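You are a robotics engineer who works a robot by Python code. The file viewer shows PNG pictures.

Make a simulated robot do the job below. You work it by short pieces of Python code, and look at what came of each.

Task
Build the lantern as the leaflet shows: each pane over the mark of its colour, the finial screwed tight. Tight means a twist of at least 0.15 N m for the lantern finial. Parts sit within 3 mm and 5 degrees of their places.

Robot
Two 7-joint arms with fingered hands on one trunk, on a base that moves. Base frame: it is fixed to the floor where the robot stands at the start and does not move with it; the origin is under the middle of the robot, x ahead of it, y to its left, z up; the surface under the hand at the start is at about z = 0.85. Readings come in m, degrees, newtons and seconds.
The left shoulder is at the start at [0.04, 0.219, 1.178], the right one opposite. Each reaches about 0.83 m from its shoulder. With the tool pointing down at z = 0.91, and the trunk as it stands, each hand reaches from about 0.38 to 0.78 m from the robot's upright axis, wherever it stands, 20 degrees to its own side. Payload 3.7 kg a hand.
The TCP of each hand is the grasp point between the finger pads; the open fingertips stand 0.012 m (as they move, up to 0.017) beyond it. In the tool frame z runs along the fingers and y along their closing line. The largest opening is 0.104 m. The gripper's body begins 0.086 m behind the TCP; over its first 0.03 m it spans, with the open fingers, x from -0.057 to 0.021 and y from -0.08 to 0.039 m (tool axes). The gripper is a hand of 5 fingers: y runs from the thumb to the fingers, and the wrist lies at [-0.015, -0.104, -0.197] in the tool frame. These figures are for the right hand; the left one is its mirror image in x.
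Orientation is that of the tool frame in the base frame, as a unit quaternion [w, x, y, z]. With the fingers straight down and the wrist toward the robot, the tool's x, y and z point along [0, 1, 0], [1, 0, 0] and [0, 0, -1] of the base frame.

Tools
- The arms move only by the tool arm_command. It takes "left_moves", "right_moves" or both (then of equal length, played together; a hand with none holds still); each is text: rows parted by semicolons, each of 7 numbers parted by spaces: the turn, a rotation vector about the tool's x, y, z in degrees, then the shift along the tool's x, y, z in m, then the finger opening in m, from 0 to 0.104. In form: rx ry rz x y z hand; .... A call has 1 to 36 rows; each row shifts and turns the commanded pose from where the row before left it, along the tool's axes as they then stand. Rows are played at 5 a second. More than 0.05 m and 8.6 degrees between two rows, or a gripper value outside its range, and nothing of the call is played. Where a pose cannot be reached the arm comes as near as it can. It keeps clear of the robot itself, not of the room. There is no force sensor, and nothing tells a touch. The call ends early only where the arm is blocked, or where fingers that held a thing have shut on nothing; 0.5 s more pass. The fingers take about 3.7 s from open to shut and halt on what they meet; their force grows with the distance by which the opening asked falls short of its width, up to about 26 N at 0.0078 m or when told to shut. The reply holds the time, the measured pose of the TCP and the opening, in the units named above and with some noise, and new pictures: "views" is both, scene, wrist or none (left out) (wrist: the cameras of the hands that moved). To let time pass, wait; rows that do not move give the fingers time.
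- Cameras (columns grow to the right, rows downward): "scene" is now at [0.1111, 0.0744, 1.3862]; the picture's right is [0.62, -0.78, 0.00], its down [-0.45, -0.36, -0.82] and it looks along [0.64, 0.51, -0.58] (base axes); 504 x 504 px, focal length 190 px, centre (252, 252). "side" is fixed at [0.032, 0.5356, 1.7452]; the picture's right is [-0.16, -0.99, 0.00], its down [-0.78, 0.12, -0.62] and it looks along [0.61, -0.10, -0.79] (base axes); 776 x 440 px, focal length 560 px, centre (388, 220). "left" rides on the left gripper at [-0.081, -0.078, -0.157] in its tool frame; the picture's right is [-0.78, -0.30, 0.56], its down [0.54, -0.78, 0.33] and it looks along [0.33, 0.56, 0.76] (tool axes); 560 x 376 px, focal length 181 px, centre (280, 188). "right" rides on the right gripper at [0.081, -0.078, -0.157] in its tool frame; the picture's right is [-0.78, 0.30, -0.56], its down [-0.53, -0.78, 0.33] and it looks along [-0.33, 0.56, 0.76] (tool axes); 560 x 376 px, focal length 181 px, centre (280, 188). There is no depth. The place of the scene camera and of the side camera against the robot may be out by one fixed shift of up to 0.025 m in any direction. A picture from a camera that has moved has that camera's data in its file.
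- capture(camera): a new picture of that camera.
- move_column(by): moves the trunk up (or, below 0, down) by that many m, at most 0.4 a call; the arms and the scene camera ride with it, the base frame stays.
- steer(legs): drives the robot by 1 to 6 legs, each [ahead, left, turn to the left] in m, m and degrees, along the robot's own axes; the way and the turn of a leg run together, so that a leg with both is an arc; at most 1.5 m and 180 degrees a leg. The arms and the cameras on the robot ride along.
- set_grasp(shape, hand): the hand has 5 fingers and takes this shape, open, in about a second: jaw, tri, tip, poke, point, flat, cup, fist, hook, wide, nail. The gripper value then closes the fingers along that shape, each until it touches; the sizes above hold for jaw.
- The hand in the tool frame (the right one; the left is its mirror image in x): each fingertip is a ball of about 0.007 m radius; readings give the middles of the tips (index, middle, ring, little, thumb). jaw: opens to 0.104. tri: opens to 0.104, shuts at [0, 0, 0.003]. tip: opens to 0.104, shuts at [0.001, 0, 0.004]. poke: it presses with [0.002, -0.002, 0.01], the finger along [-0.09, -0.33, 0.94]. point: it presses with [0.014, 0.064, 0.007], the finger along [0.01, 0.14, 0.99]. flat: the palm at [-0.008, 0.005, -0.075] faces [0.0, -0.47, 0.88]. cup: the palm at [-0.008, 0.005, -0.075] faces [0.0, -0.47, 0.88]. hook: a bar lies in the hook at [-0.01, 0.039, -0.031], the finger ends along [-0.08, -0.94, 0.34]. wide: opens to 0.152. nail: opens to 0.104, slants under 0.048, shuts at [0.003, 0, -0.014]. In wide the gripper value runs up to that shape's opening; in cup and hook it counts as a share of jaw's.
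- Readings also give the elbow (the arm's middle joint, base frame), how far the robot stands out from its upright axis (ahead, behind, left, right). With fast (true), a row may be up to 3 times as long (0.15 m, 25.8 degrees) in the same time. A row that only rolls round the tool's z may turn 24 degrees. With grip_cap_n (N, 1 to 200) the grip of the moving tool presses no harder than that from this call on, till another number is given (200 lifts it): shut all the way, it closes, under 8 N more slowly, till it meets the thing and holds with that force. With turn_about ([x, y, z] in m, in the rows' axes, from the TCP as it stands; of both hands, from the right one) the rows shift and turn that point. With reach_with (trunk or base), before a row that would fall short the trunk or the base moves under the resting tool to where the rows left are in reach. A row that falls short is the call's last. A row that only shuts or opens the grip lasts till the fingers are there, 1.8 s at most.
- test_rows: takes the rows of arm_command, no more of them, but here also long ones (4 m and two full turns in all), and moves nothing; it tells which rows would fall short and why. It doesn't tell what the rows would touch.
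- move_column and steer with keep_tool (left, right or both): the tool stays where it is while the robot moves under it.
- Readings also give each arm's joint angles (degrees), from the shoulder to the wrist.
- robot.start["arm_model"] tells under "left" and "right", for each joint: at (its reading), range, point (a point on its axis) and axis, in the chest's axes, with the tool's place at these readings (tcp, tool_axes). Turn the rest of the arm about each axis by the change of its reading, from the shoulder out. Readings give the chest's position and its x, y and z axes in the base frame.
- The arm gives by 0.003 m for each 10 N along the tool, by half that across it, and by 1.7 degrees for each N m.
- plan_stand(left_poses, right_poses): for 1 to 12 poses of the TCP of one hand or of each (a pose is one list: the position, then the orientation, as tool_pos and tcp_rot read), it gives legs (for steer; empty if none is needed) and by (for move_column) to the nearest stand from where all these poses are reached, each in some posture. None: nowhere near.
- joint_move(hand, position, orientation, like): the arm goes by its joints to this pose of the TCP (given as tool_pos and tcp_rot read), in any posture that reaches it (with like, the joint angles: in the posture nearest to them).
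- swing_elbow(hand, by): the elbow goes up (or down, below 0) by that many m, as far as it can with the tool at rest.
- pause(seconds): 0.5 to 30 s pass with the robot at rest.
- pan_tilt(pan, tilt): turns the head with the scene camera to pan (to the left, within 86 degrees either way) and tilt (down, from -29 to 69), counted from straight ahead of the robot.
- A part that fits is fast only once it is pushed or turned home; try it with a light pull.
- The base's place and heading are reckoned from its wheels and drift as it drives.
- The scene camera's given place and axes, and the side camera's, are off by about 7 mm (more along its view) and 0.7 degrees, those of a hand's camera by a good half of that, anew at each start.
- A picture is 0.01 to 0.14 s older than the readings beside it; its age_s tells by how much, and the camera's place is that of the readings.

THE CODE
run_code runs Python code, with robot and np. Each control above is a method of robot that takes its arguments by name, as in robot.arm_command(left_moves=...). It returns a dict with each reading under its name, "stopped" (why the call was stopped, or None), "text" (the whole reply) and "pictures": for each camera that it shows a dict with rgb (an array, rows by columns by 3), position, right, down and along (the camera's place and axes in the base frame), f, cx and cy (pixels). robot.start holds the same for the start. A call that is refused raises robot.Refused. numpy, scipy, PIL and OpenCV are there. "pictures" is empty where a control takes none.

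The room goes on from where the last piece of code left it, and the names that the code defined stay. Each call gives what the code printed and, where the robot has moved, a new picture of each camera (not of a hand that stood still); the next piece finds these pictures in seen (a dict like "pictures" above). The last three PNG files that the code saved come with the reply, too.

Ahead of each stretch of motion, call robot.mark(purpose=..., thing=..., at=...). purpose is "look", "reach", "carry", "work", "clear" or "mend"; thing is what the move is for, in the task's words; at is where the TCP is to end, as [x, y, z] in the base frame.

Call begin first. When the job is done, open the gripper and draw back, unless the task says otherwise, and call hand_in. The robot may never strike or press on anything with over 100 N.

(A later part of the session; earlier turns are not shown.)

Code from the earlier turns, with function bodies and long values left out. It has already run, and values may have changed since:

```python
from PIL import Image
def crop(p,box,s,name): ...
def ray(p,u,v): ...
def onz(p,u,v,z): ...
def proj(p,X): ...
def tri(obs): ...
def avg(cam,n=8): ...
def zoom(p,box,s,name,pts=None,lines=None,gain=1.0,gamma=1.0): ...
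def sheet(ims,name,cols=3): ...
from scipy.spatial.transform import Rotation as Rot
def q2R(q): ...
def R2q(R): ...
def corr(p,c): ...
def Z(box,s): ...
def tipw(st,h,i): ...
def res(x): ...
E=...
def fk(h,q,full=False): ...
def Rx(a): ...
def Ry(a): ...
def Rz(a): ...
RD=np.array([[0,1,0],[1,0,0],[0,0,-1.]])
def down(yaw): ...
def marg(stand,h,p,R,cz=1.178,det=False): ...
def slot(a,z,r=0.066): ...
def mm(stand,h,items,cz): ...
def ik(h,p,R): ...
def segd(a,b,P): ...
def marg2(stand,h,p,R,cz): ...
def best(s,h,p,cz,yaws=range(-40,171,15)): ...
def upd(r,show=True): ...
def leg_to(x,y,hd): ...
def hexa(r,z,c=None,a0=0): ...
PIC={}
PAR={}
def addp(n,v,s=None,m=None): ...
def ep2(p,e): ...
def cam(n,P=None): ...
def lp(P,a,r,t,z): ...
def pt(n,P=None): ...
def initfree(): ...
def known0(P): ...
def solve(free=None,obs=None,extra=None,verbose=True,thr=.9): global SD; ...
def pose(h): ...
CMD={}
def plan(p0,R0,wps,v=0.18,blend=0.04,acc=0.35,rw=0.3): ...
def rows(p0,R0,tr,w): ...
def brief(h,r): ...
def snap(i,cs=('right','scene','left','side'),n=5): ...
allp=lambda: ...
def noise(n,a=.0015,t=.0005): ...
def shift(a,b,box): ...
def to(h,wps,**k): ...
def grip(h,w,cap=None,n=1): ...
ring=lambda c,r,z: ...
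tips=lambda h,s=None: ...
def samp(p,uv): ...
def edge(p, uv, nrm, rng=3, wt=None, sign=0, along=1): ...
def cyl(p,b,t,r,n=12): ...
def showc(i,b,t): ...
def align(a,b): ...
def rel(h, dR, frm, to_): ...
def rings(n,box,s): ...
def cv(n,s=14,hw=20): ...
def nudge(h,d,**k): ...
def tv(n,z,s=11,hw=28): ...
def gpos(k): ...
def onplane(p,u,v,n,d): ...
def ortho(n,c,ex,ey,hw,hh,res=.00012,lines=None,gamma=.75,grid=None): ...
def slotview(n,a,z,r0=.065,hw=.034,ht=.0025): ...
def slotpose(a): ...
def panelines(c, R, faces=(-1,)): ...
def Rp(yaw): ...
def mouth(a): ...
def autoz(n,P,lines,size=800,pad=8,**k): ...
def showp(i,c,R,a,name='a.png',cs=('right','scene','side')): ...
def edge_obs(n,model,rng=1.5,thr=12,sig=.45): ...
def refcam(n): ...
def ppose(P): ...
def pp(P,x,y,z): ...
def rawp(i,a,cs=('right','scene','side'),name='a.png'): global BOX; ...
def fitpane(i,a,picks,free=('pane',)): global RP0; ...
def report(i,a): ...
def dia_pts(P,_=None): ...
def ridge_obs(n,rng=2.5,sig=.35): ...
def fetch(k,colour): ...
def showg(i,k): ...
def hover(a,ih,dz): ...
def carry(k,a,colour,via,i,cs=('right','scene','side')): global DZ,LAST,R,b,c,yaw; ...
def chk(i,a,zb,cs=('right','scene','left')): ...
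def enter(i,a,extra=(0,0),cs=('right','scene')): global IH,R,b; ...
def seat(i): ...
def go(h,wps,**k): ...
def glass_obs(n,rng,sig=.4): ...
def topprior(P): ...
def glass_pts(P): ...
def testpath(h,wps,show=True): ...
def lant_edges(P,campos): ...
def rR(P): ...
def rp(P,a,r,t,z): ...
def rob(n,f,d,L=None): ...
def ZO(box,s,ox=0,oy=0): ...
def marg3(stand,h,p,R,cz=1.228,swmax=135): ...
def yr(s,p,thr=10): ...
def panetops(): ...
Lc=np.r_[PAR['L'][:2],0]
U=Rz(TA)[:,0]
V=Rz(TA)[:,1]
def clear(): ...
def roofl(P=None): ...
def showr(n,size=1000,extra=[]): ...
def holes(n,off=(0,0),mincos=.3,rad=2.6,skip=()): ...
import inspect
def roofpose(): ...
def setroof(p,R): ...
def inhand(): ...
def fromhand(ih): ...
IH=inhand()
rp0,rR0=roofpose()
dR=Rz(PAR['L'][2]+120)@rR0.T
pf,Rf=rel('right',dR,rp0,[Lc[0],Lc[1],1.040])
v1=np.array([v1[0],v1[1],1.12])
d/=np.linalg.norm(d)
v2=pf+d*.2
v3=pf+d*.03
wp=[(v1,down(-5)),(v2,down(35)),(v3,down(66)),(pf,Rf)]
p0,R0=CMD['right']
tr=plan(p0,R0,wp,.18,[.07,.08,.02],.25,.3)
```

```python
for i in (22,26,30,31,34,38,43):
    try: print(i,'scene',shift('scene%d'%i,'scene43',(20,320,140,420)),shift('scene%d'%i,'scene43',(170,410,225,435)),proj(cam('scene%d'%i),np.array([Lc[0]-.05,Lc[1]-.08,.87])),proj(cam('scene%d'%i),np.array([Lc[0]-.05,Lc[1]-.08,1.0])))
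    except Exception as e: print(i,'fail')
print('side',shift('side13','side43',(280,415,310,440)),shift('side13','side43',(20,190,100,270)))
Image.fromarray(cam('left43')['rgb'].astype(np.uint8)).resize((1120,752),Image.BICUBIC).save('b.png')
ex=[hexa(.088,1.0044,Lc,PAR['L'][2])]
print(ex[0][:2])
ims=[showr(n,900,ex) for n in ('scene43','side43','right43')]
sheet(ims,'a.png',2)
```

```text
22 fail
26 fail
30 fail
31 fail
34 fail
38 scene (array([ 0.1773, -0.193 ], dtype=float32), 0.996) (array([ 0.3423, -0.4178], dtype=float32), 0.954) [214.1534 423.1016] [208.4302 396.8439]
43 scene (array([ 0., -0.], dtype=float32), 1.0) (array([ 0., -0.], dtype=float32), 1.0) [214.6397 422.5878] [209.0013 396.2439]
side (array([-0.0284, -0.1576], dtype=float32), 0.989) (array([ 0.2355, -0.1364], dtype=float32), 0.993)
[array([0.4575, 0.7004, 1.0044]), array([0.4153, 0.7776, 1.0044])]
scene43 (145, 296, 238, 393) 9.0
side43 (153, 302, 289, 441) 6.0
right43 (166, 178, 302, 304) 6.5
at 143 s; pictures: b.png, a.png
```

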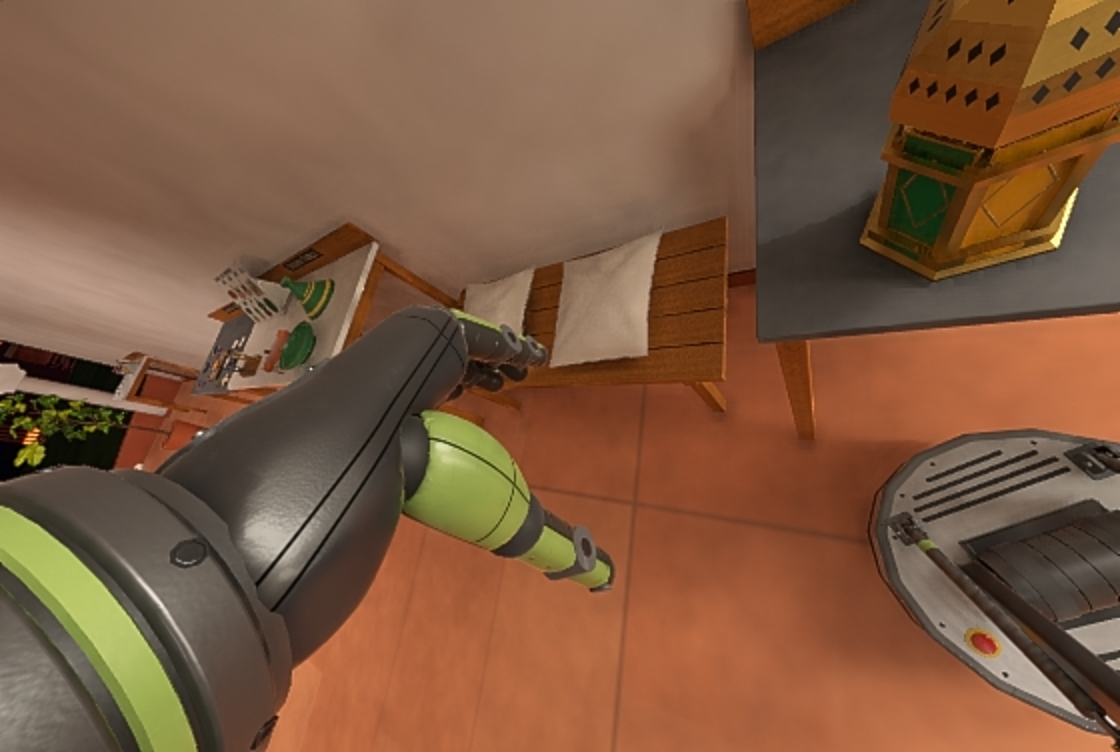

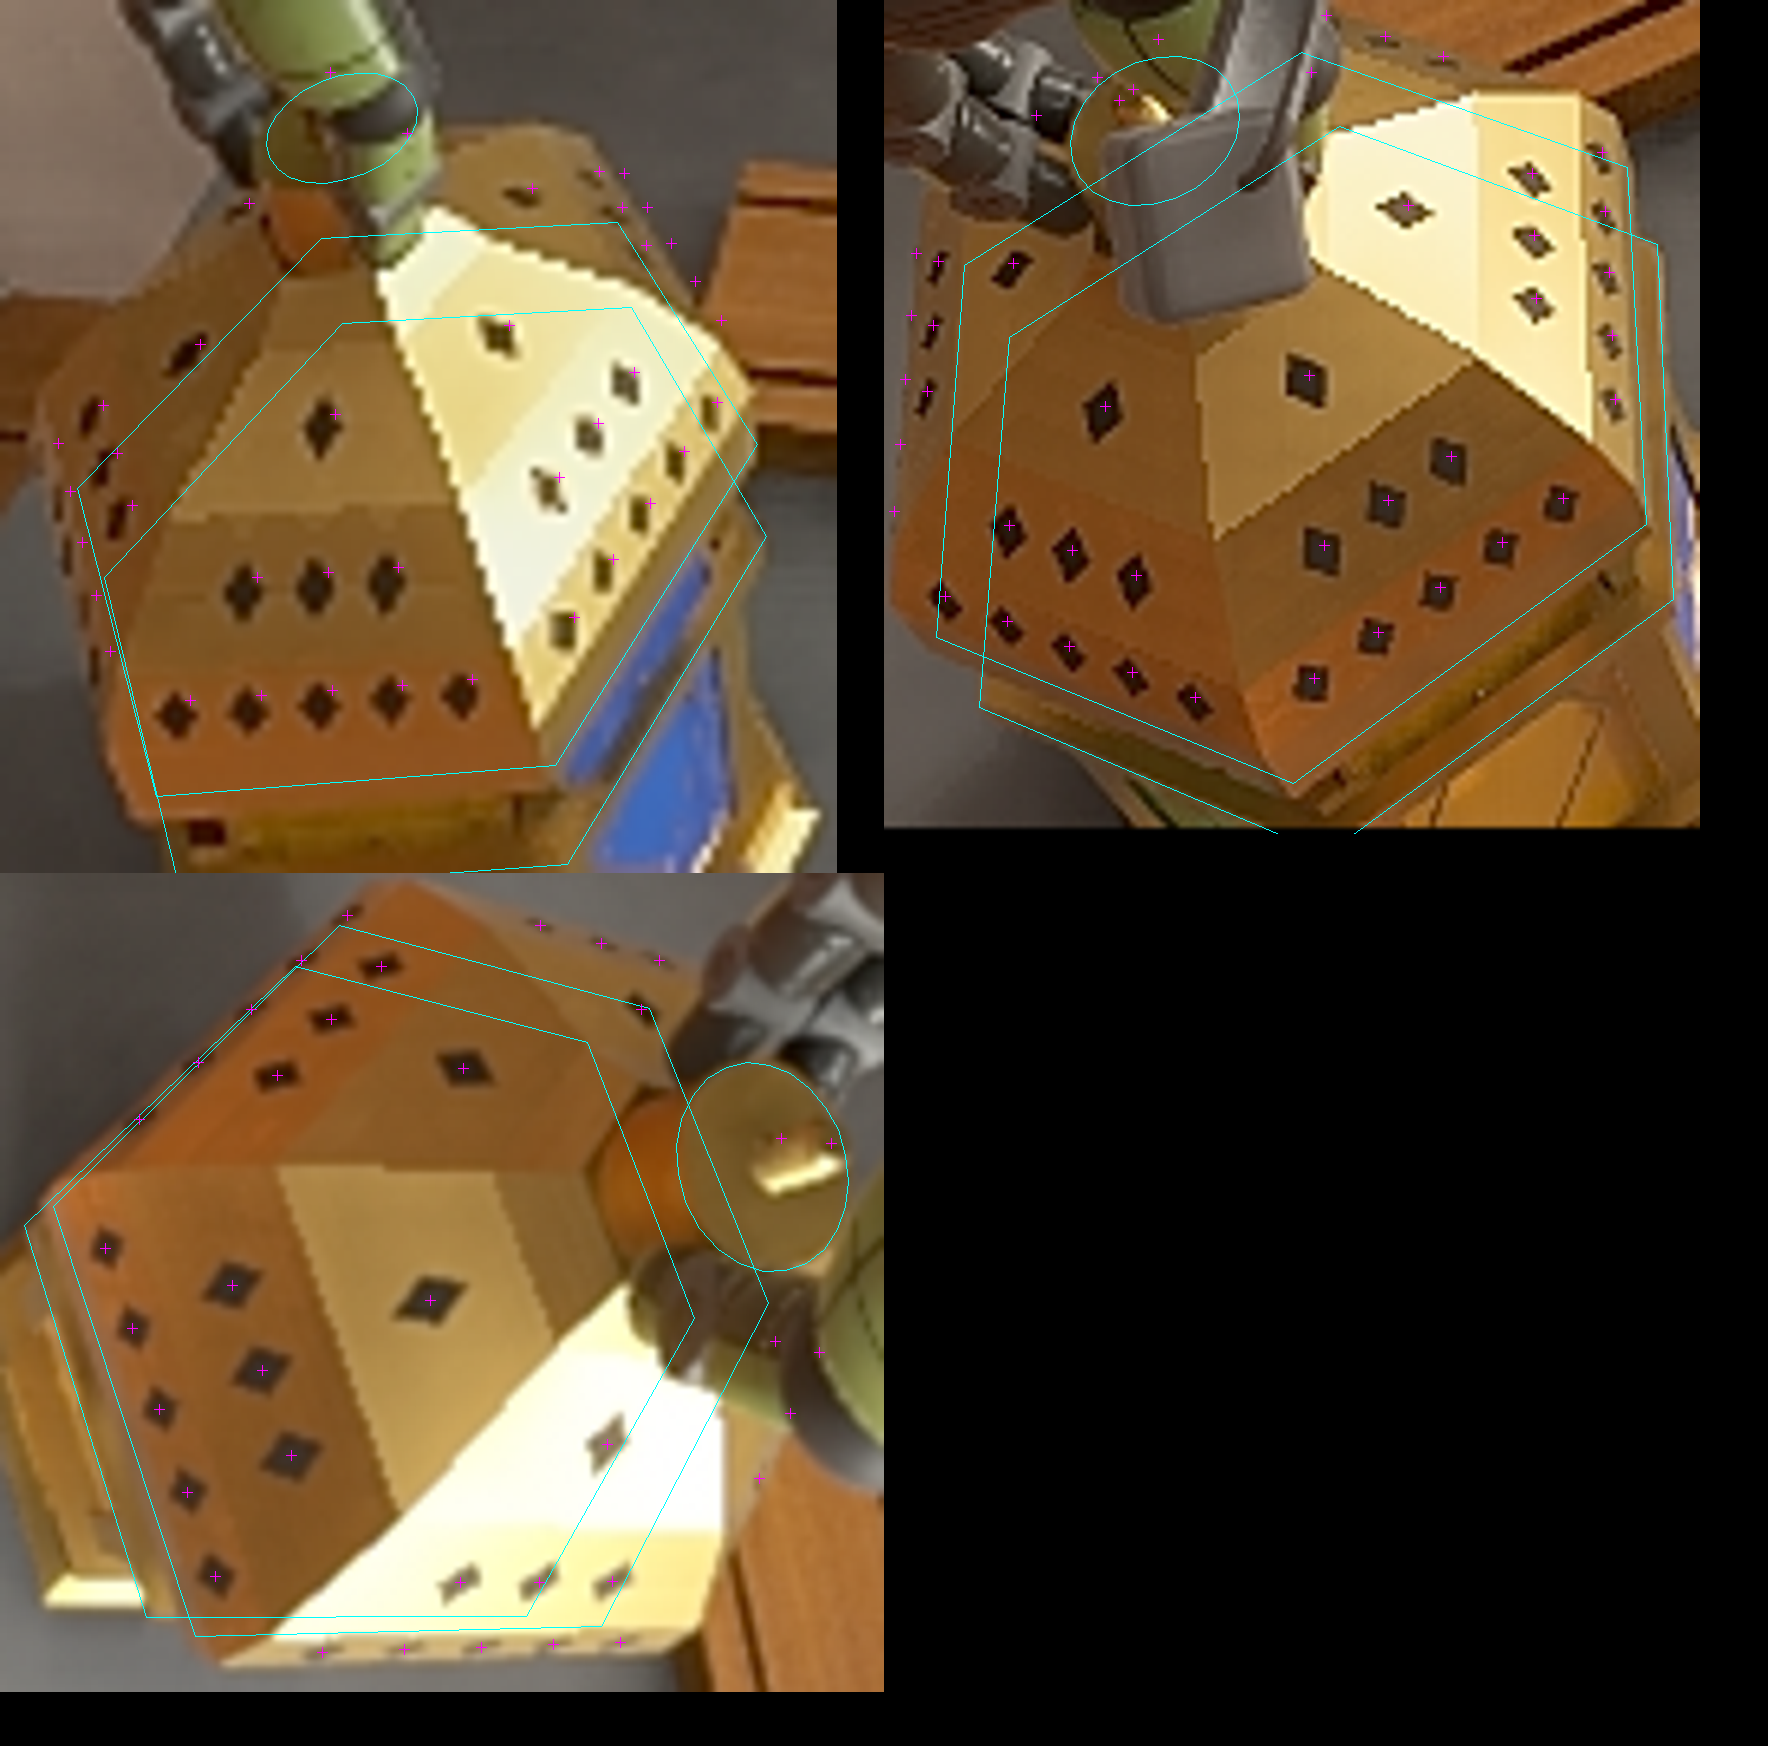

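```python
def fitroof(i,cs=('right','scene','left','side'),free=True,verbose=False):
    for it in range(3):
        ob=sum([holes(c+str(i),rad=3.5 if it==0 else 1.2) for c in cs],[])
        solve(['roof']+(['n_%s%d'%(c,i) for c in cs if c!='side'] if free else []),ob,[],verbose=verbose and it==2)
    print('roof',PAR['roof'],'sd',SD['roof'],{c:sum(o[0]==c+str(i) for o in ob) for c in cs})
    for c in cs: print(c,PAR['n_%s%d'%(c,i)])
fitroof(43,verbose=True)
print(PAR['L'])
```

```text
cost 31.762394948746437 184
roof [  0.3692   0.7019   1.0431 119.2722   0.2949   0.0059] sd [0.0003 0.0002 0.0005 0.0867 0.1563 0.1773] {'right': 19, 'scene': 20, 'left': 12, 'side': 29}
right [ 0.0003 -0.0012  0.0002 -0.0007 -0.0005  0.0001]
scene [ 0.0021  0.0027  0.0005  0.0001 -0.0003  0.0011]
left [ 0.0026 -0.0026  0.0013  0.0002 -0.0002  0.0003]
side [-0.      0.0002 -0.0004  0.     -0.0001 -0.0002]
[ 0.3695  0.7025 -1.3829]
at 143 s; pictures: none, as the robot has not moved
```

```python
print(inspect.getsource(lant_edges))
E=lant_edges(PAR)
print(len(E),E[0])
ln=[[e[0],e[1]] for e in E]
ims=[zoom(cam('left43'),(420,0,560,145),6.5,None,lines=ln+roofl()[:1],gamma=.8),zoom(cam('scene43'),(145,345,240,435),10,None,lines=ln+roofl()[:1],gamma=.8)]
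sheet(ims,'a.png',2)
```

```text
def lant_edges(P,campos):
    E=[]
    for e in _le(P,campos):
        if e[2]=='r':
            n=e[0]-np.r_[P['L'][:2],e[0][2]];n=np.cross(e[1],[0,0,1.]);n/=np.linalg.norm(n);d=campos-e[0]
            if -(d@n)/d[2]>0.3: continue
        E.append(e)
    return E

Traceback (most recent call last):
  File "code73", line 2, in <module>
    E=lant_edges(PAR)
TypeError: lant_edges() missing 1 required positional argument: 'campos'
at 143 s; pictures: none, as the robot has not moved
```

```python
def ledges(n): return [[e[0]-.002*np.array(e[1]),e[0]+.002*np.array(e[1])] for e in lant_edges(PAR,cam(n)['position'])]
ex=[hexa(.088,1.0044,Lc,PAR['L'][2])]
ims=[zoom(cam('left43'),(420,0,560,145),6.5,None,lines=ledges('left43')+ex+roofl()[:1],gamma=.8),zoom(cam('scene43'),(145,345,240,435),10,None,lines=ledges('scene43')+ex+roofl()[:1],gamma=.8)]
sheet(ims,'a.png',2)
```

```text
at 143 s; pictures: a.png
```

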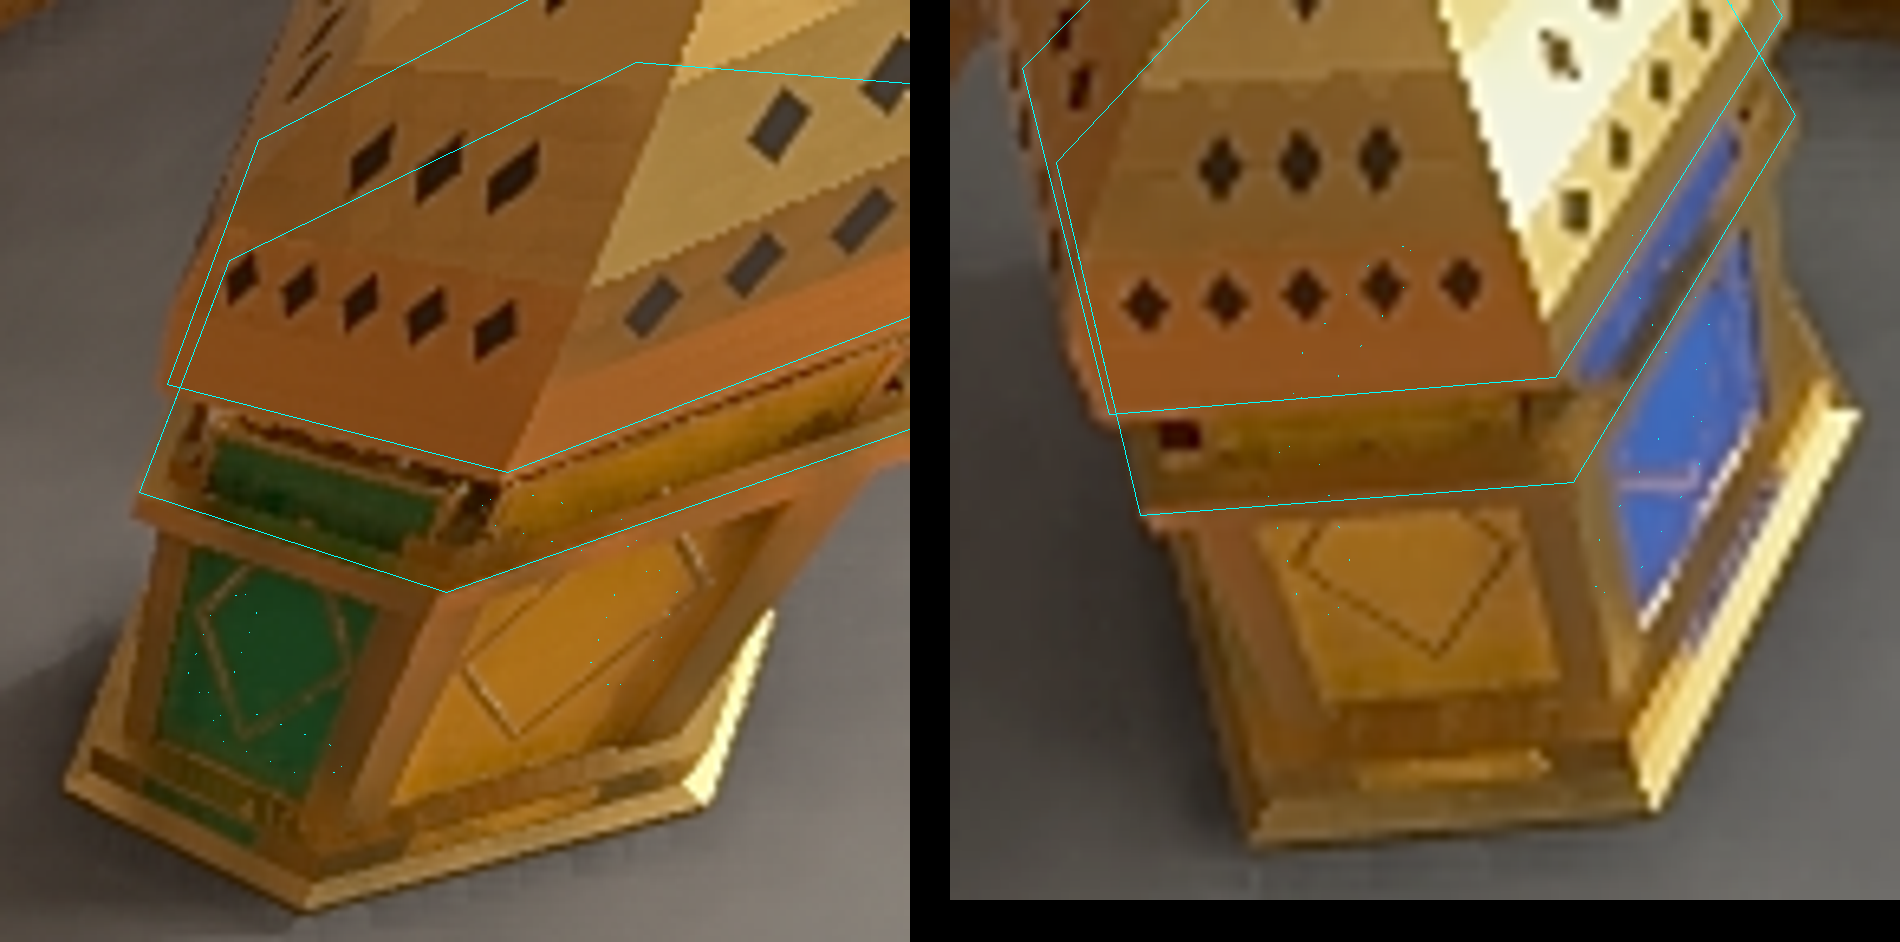

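```python
def look(i):
    snap(i)
    for c in ('right','scene','left'): noise(c+str(i))
    PAR['n_side%d'%i]=PAR['n_side13'].copy()
IH=inhand();rp0,rR0=roofpose()
dR=Rz(PAR['L'][2]+120)@rR0.T
pf,Rf=rel('right',dR,rp0,[Lc[0],Lc[1],1.016])
go('right',[(pf,Rf)],v=.05)
look(44);fromhand(IH);fitroof(44)
def rview(i):
    ims=[zoom(cam('left%d'%i),(420,0,560,145),6,None,lines=ex+roofl()[:1],gamma=.8),zoom(cam('scene%d'%i),(145,335,240,435),9,None,lines=ex+roofl()[:1],gamma=.8),zoom(cam('side%d'%i),(150,300,310,440),5.5,None,lines=ex+roofl()[:1],gamma=.8),zoom(cam('right%d'%i),(145,170,305,315),5.5,None,lines=ex+roofl()[:1],gamma=.8)]
    sheet(ims,'a.png',2)
rview(44)
```

```text
right t 144.0 stop None p [0.37   0.7056 1.1294] ypr [70.89 -0.36 -0.06] w 0.02 q [116.5, 31.4, -99.4, 118.6, 76.8, -68.6, 71.4] el [0.5361, 0.3739, 1.3495] chest [0.0676, 0.3932, 1.2273]
   err mm [-0.5  0.8  0.8] deg [0.03 0.11 0.03]
roof [  0.3693   0.7034   1.0147 117.3793   0.2224   0.0244] sd [0.0003 0.0002 0.0005 0.0872 0.1518 0.1931] {'right': 19, 'scene': 20, 'left': 16, 'side': 28}
right [-0.0015 -0.0036 -0.0003 -0.0013  0.0004 -0.0006]
scene [ 0.0011  0.0027 -0.      0.0002 -0.0001  0.001 ]
left [ 0.0006 -0.0014  0.001   0.0002 -0.0001  0.0003]
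side [-0.      0.0002 -0.0004  0.     -0.0001 -0.0002]
at 144 s; pictures: scene, right, side, a.png
```

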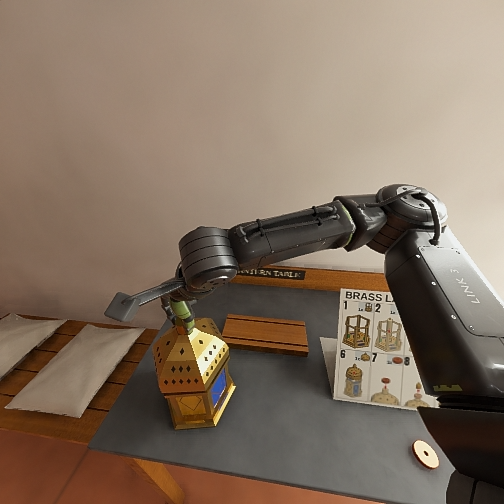

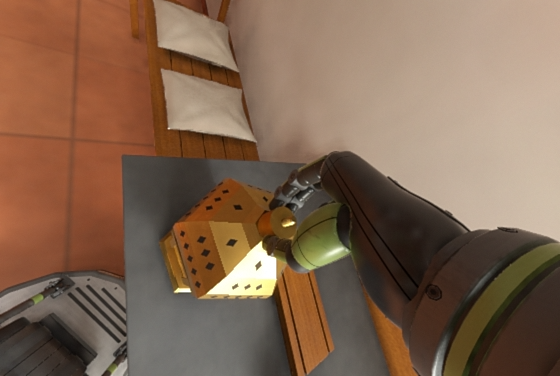

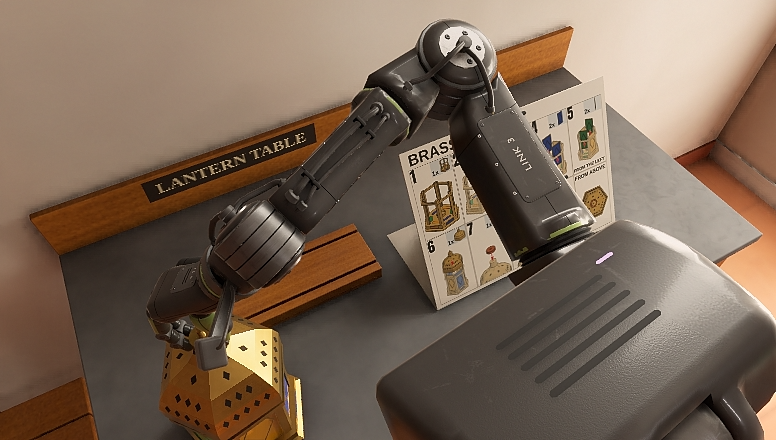

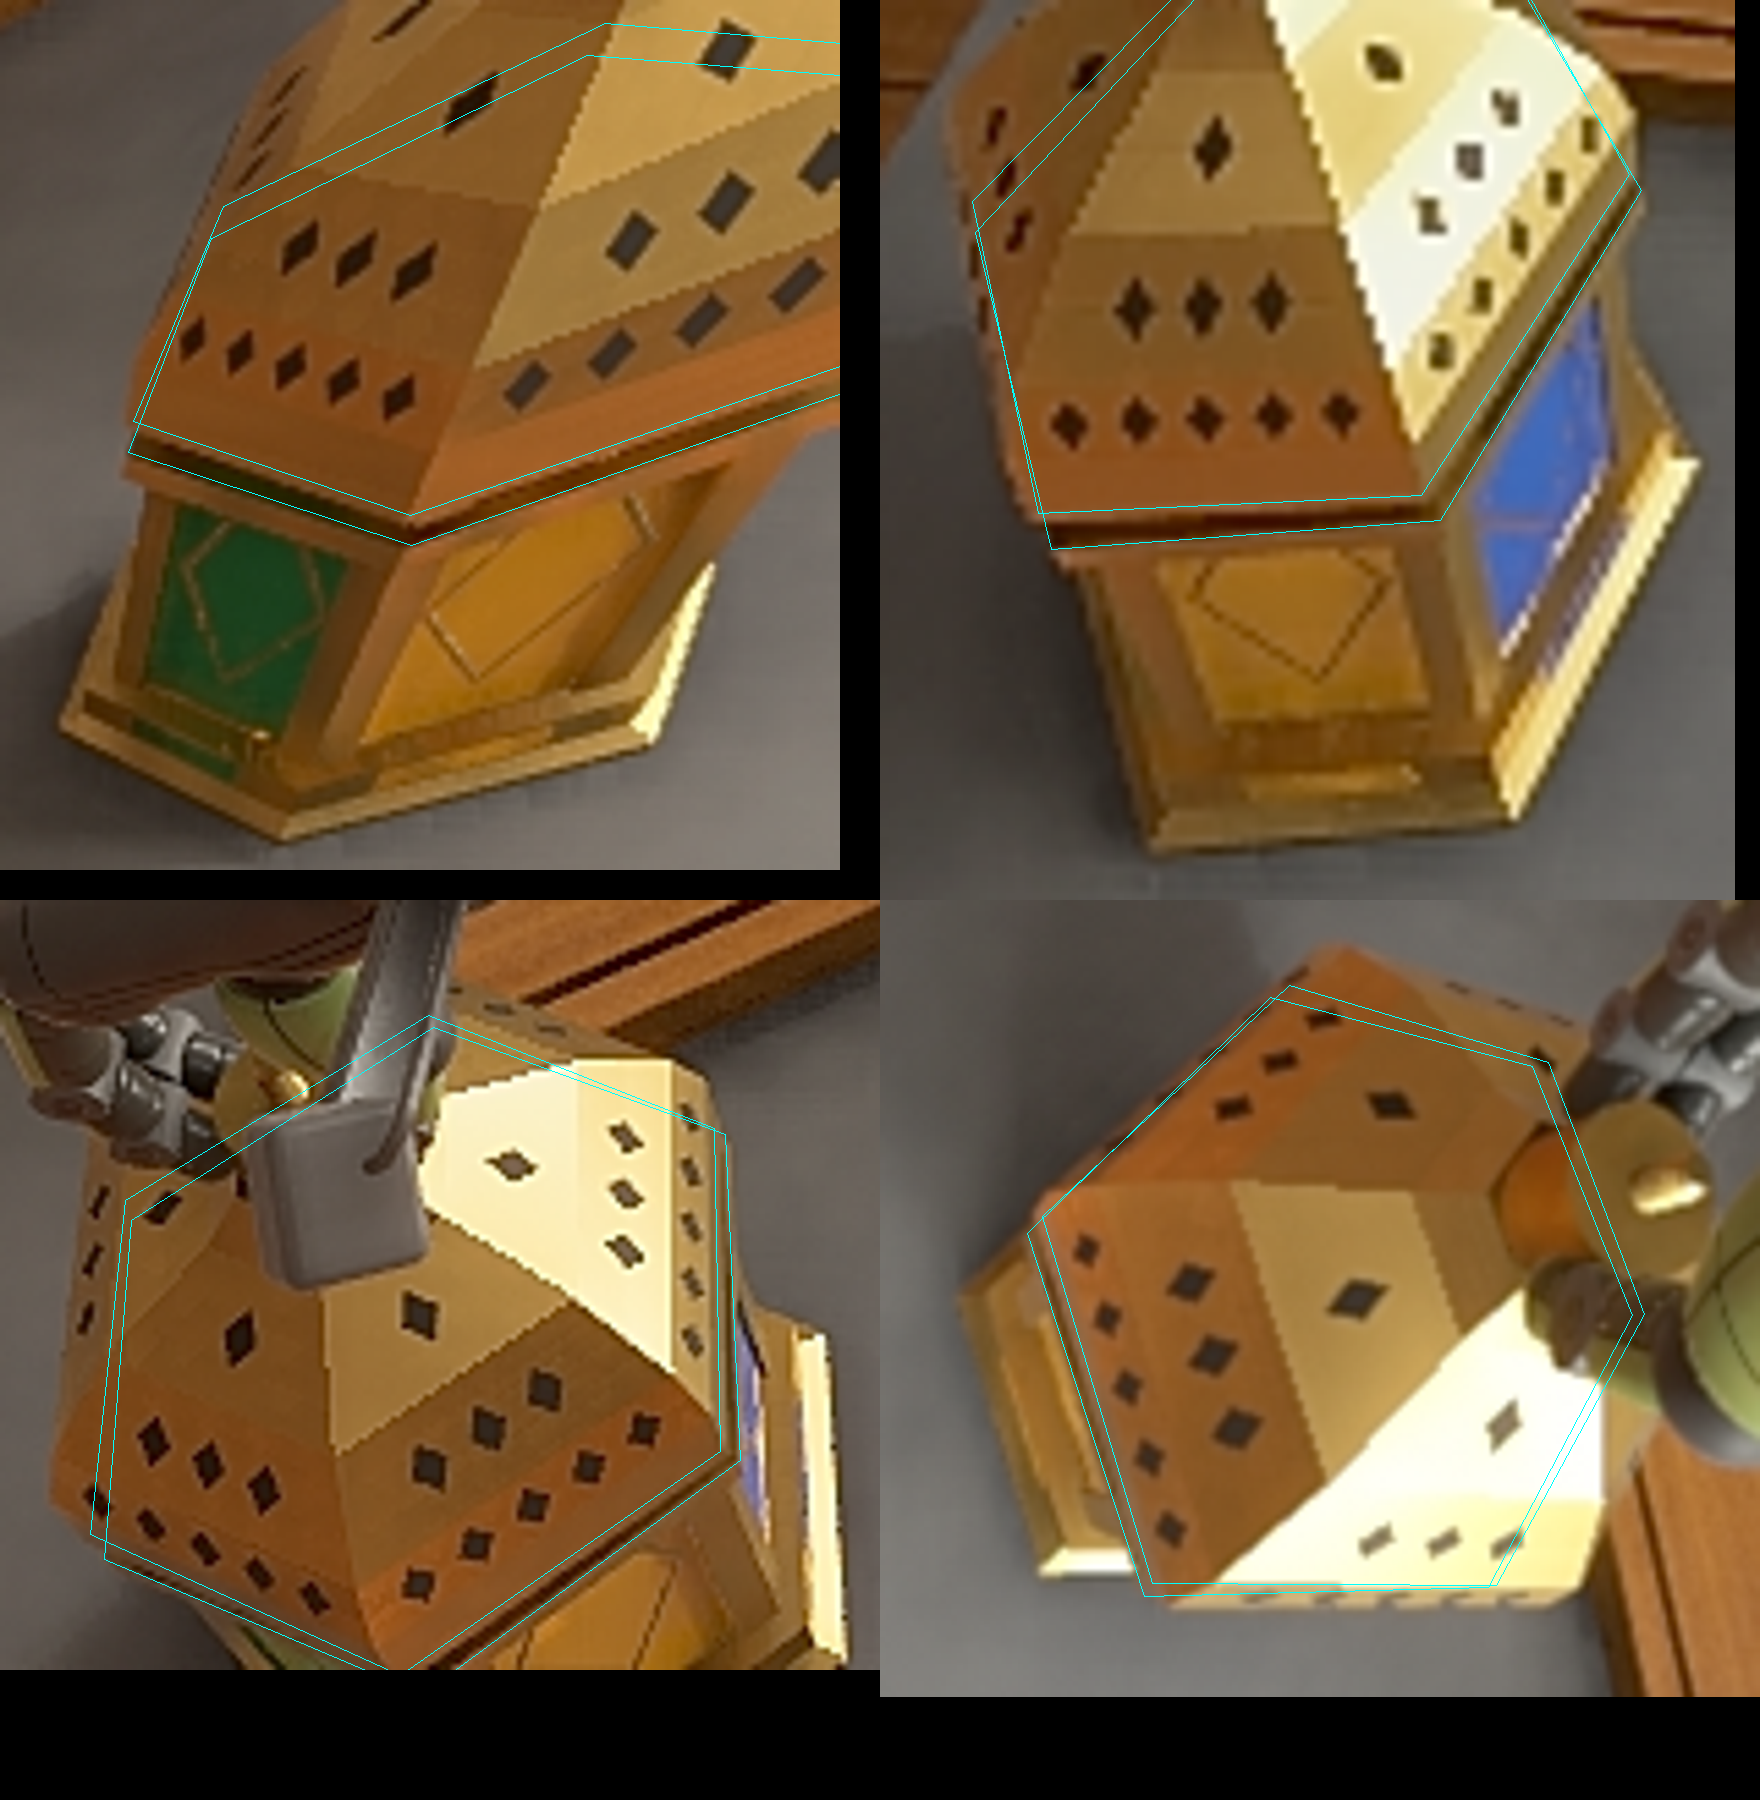

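```python
IH=inhand();rp0,rR0=roofpose();print(IH)
pf,Rf=rel('right',Rz(1.0),rp0,[Lc[0],Lc[1]+.0002,1.0035])
go('right',[(pf,Rf)],v=.02)
look(45);fromhand(IH);fitroof(45);print(inhand());rview(45)
print('side',shift('side13','side45',(288,415,310,440)))
```

```text
(array([ 0.    , -0.003 ,  0.1147]), array([[ 0.7253,  0.6885, -0.0026],
       [ 0.6885, -0.7253,  0.0027],
       [-0.    , -0.0038, -1.    ]]))
right t 145.3 stop None p [0.3698 0.7067 1.1187] ypr [71.81 -0.23  0.04] w 0.02 q [115.2, 31.6, -100.0, 119.1, 75.2, -67.6, 71.2] el [0.5396, 0.3725, 1.3461] chest [0.0676, 0.3932, 1.2273]
   err mm [-0.8  2.7  1.3] deg [-0.07  0.24 -0.05]
roof [  0.3696   0.703    1.0043 118.2606   0.0558  -0.1148] sd [0.0002 0.0002 0.0005 0.0821 0.1463 0.168 ] {'right': 19, 'scene': 20, 'left': 17, 'side': 28}
right [-0.0003 -0.0005 -0.0001 -0.0006  0.0002  0.0002]
scene [ 0.0019  0.0027 -0.0001  0.0002 -0.0001  0.0009]
left [-0.0004  0.0003 -0.0014 -0.0002 -0.0001 -0.0001]
side [-0.      0.0002 -0.0004  0.     -0.0001 -0.0002]
(array([-0.0011, -0.004 ,  0.1144]), array([[ 0.7248,  0.689 ,  0.0022],
       [ 0.689 , -0.7248,  0.0024],
       [ 0.0033, -0.0002, -1.    ]]))
side (array([-0.0043, -0.1561], dtype=float32), 0.994)
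at 145 s; pictures: scene, right, side, a.png
```

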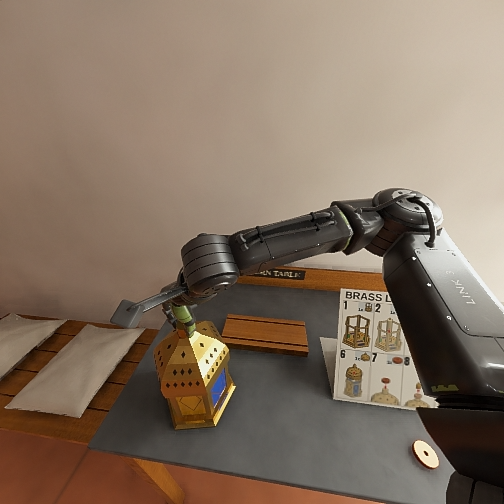

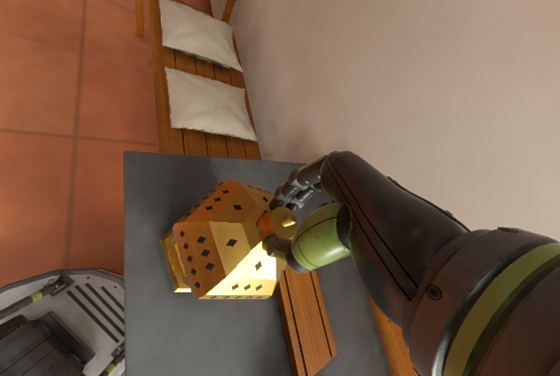

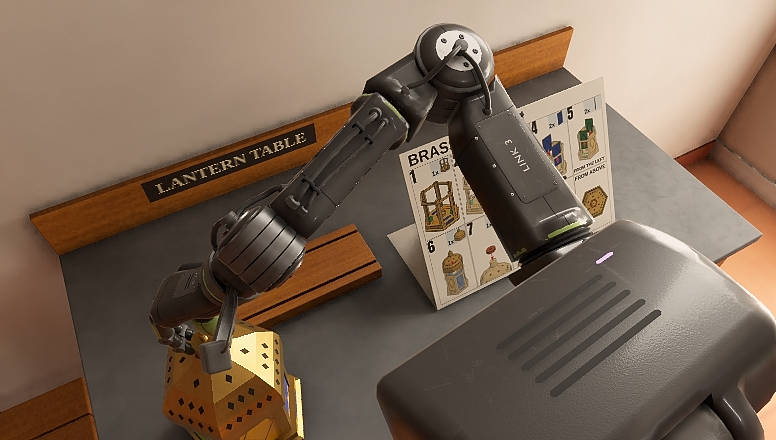

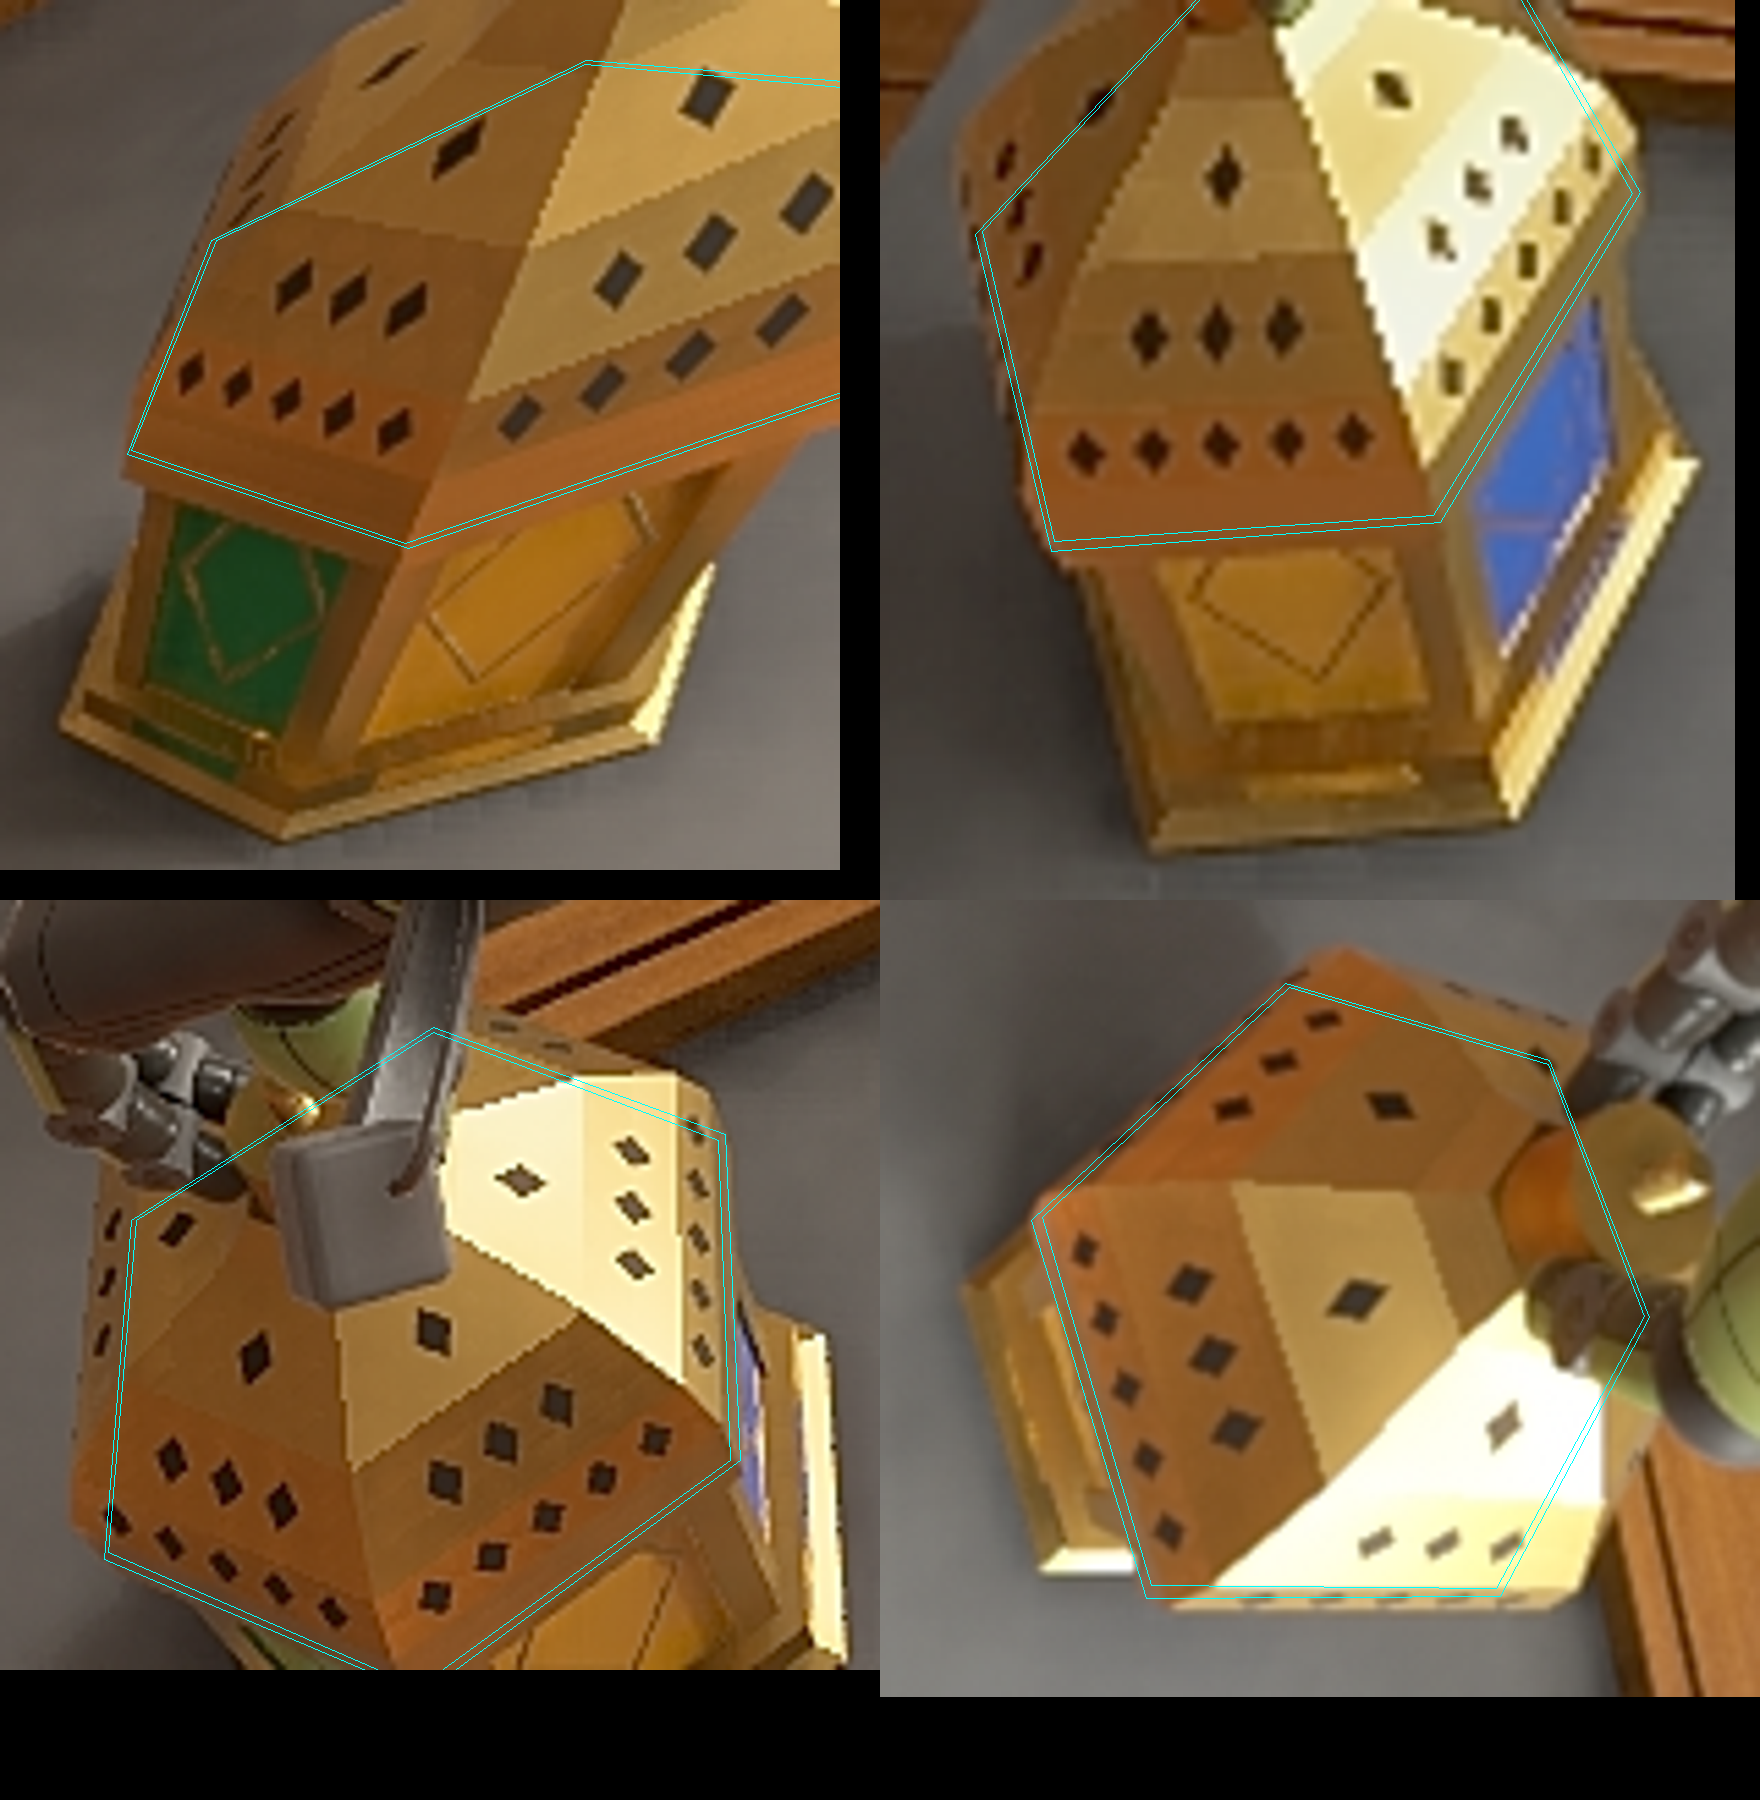

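```python
PN=CMD['right'][0].copy()
robot.mark(purpose='work',thing='roof',at=[float(x) for x in PN-[0,0,.001]])
nudge('right',[0,0,-.006],v=.02)
look(46);fitroof(46);print(inhand());rview(46)
print('side',shift('side13','side46',(288,415,310,440)))
```

```text
right t 145.9 stop None p [0.3697 0.7048 1.1177] ypr [71.94 -0.36 -0.06] w 0.0203 q [114.9, 31.7, -100.0, 119.3, 74.6, -67.6, 71.5] el [0.5425, 0.377, 1.3425] chest [0.0671, 0.3927, 1.2274]
   err mm [-0.9  0.8  6.3] deg [0.02 0.11 0.09]
roof [  0.3697   0.7026   1.0043 118.3938   0.0084  -0.0413] sd [0.0002 0.0002 0.0005 0.0832 0.1454 0.1693] {'right': 19, 'scene': 20, 'left': 17, 'side': 28}
right [-0.0003  0.0005 -0.0006  0.0001  0.0002  0.0004]
scene [ 0.0022  0.003   0.0002  0.0002 -0.0002  0.0009]
left [ 0.0001  0.     -0.0015 -0.0002 -0.0001 -0.0001]
side [-0.      0.0002 -0.0004  0.     -0.0001 -0.0002]
(array([-0.0006, -0.0028,  0.1134]), array([[ 0.7248,  0.689 , -0.0004],
       [ 0.6889, -0.7248,  0.0059],
       [ 0.0038, -0.0045, -1.    ]]))
side (array([-0.0122, -0.1507], dtype=float32), 0.995)
at 146 s; pictures: scene, side, a.png
```

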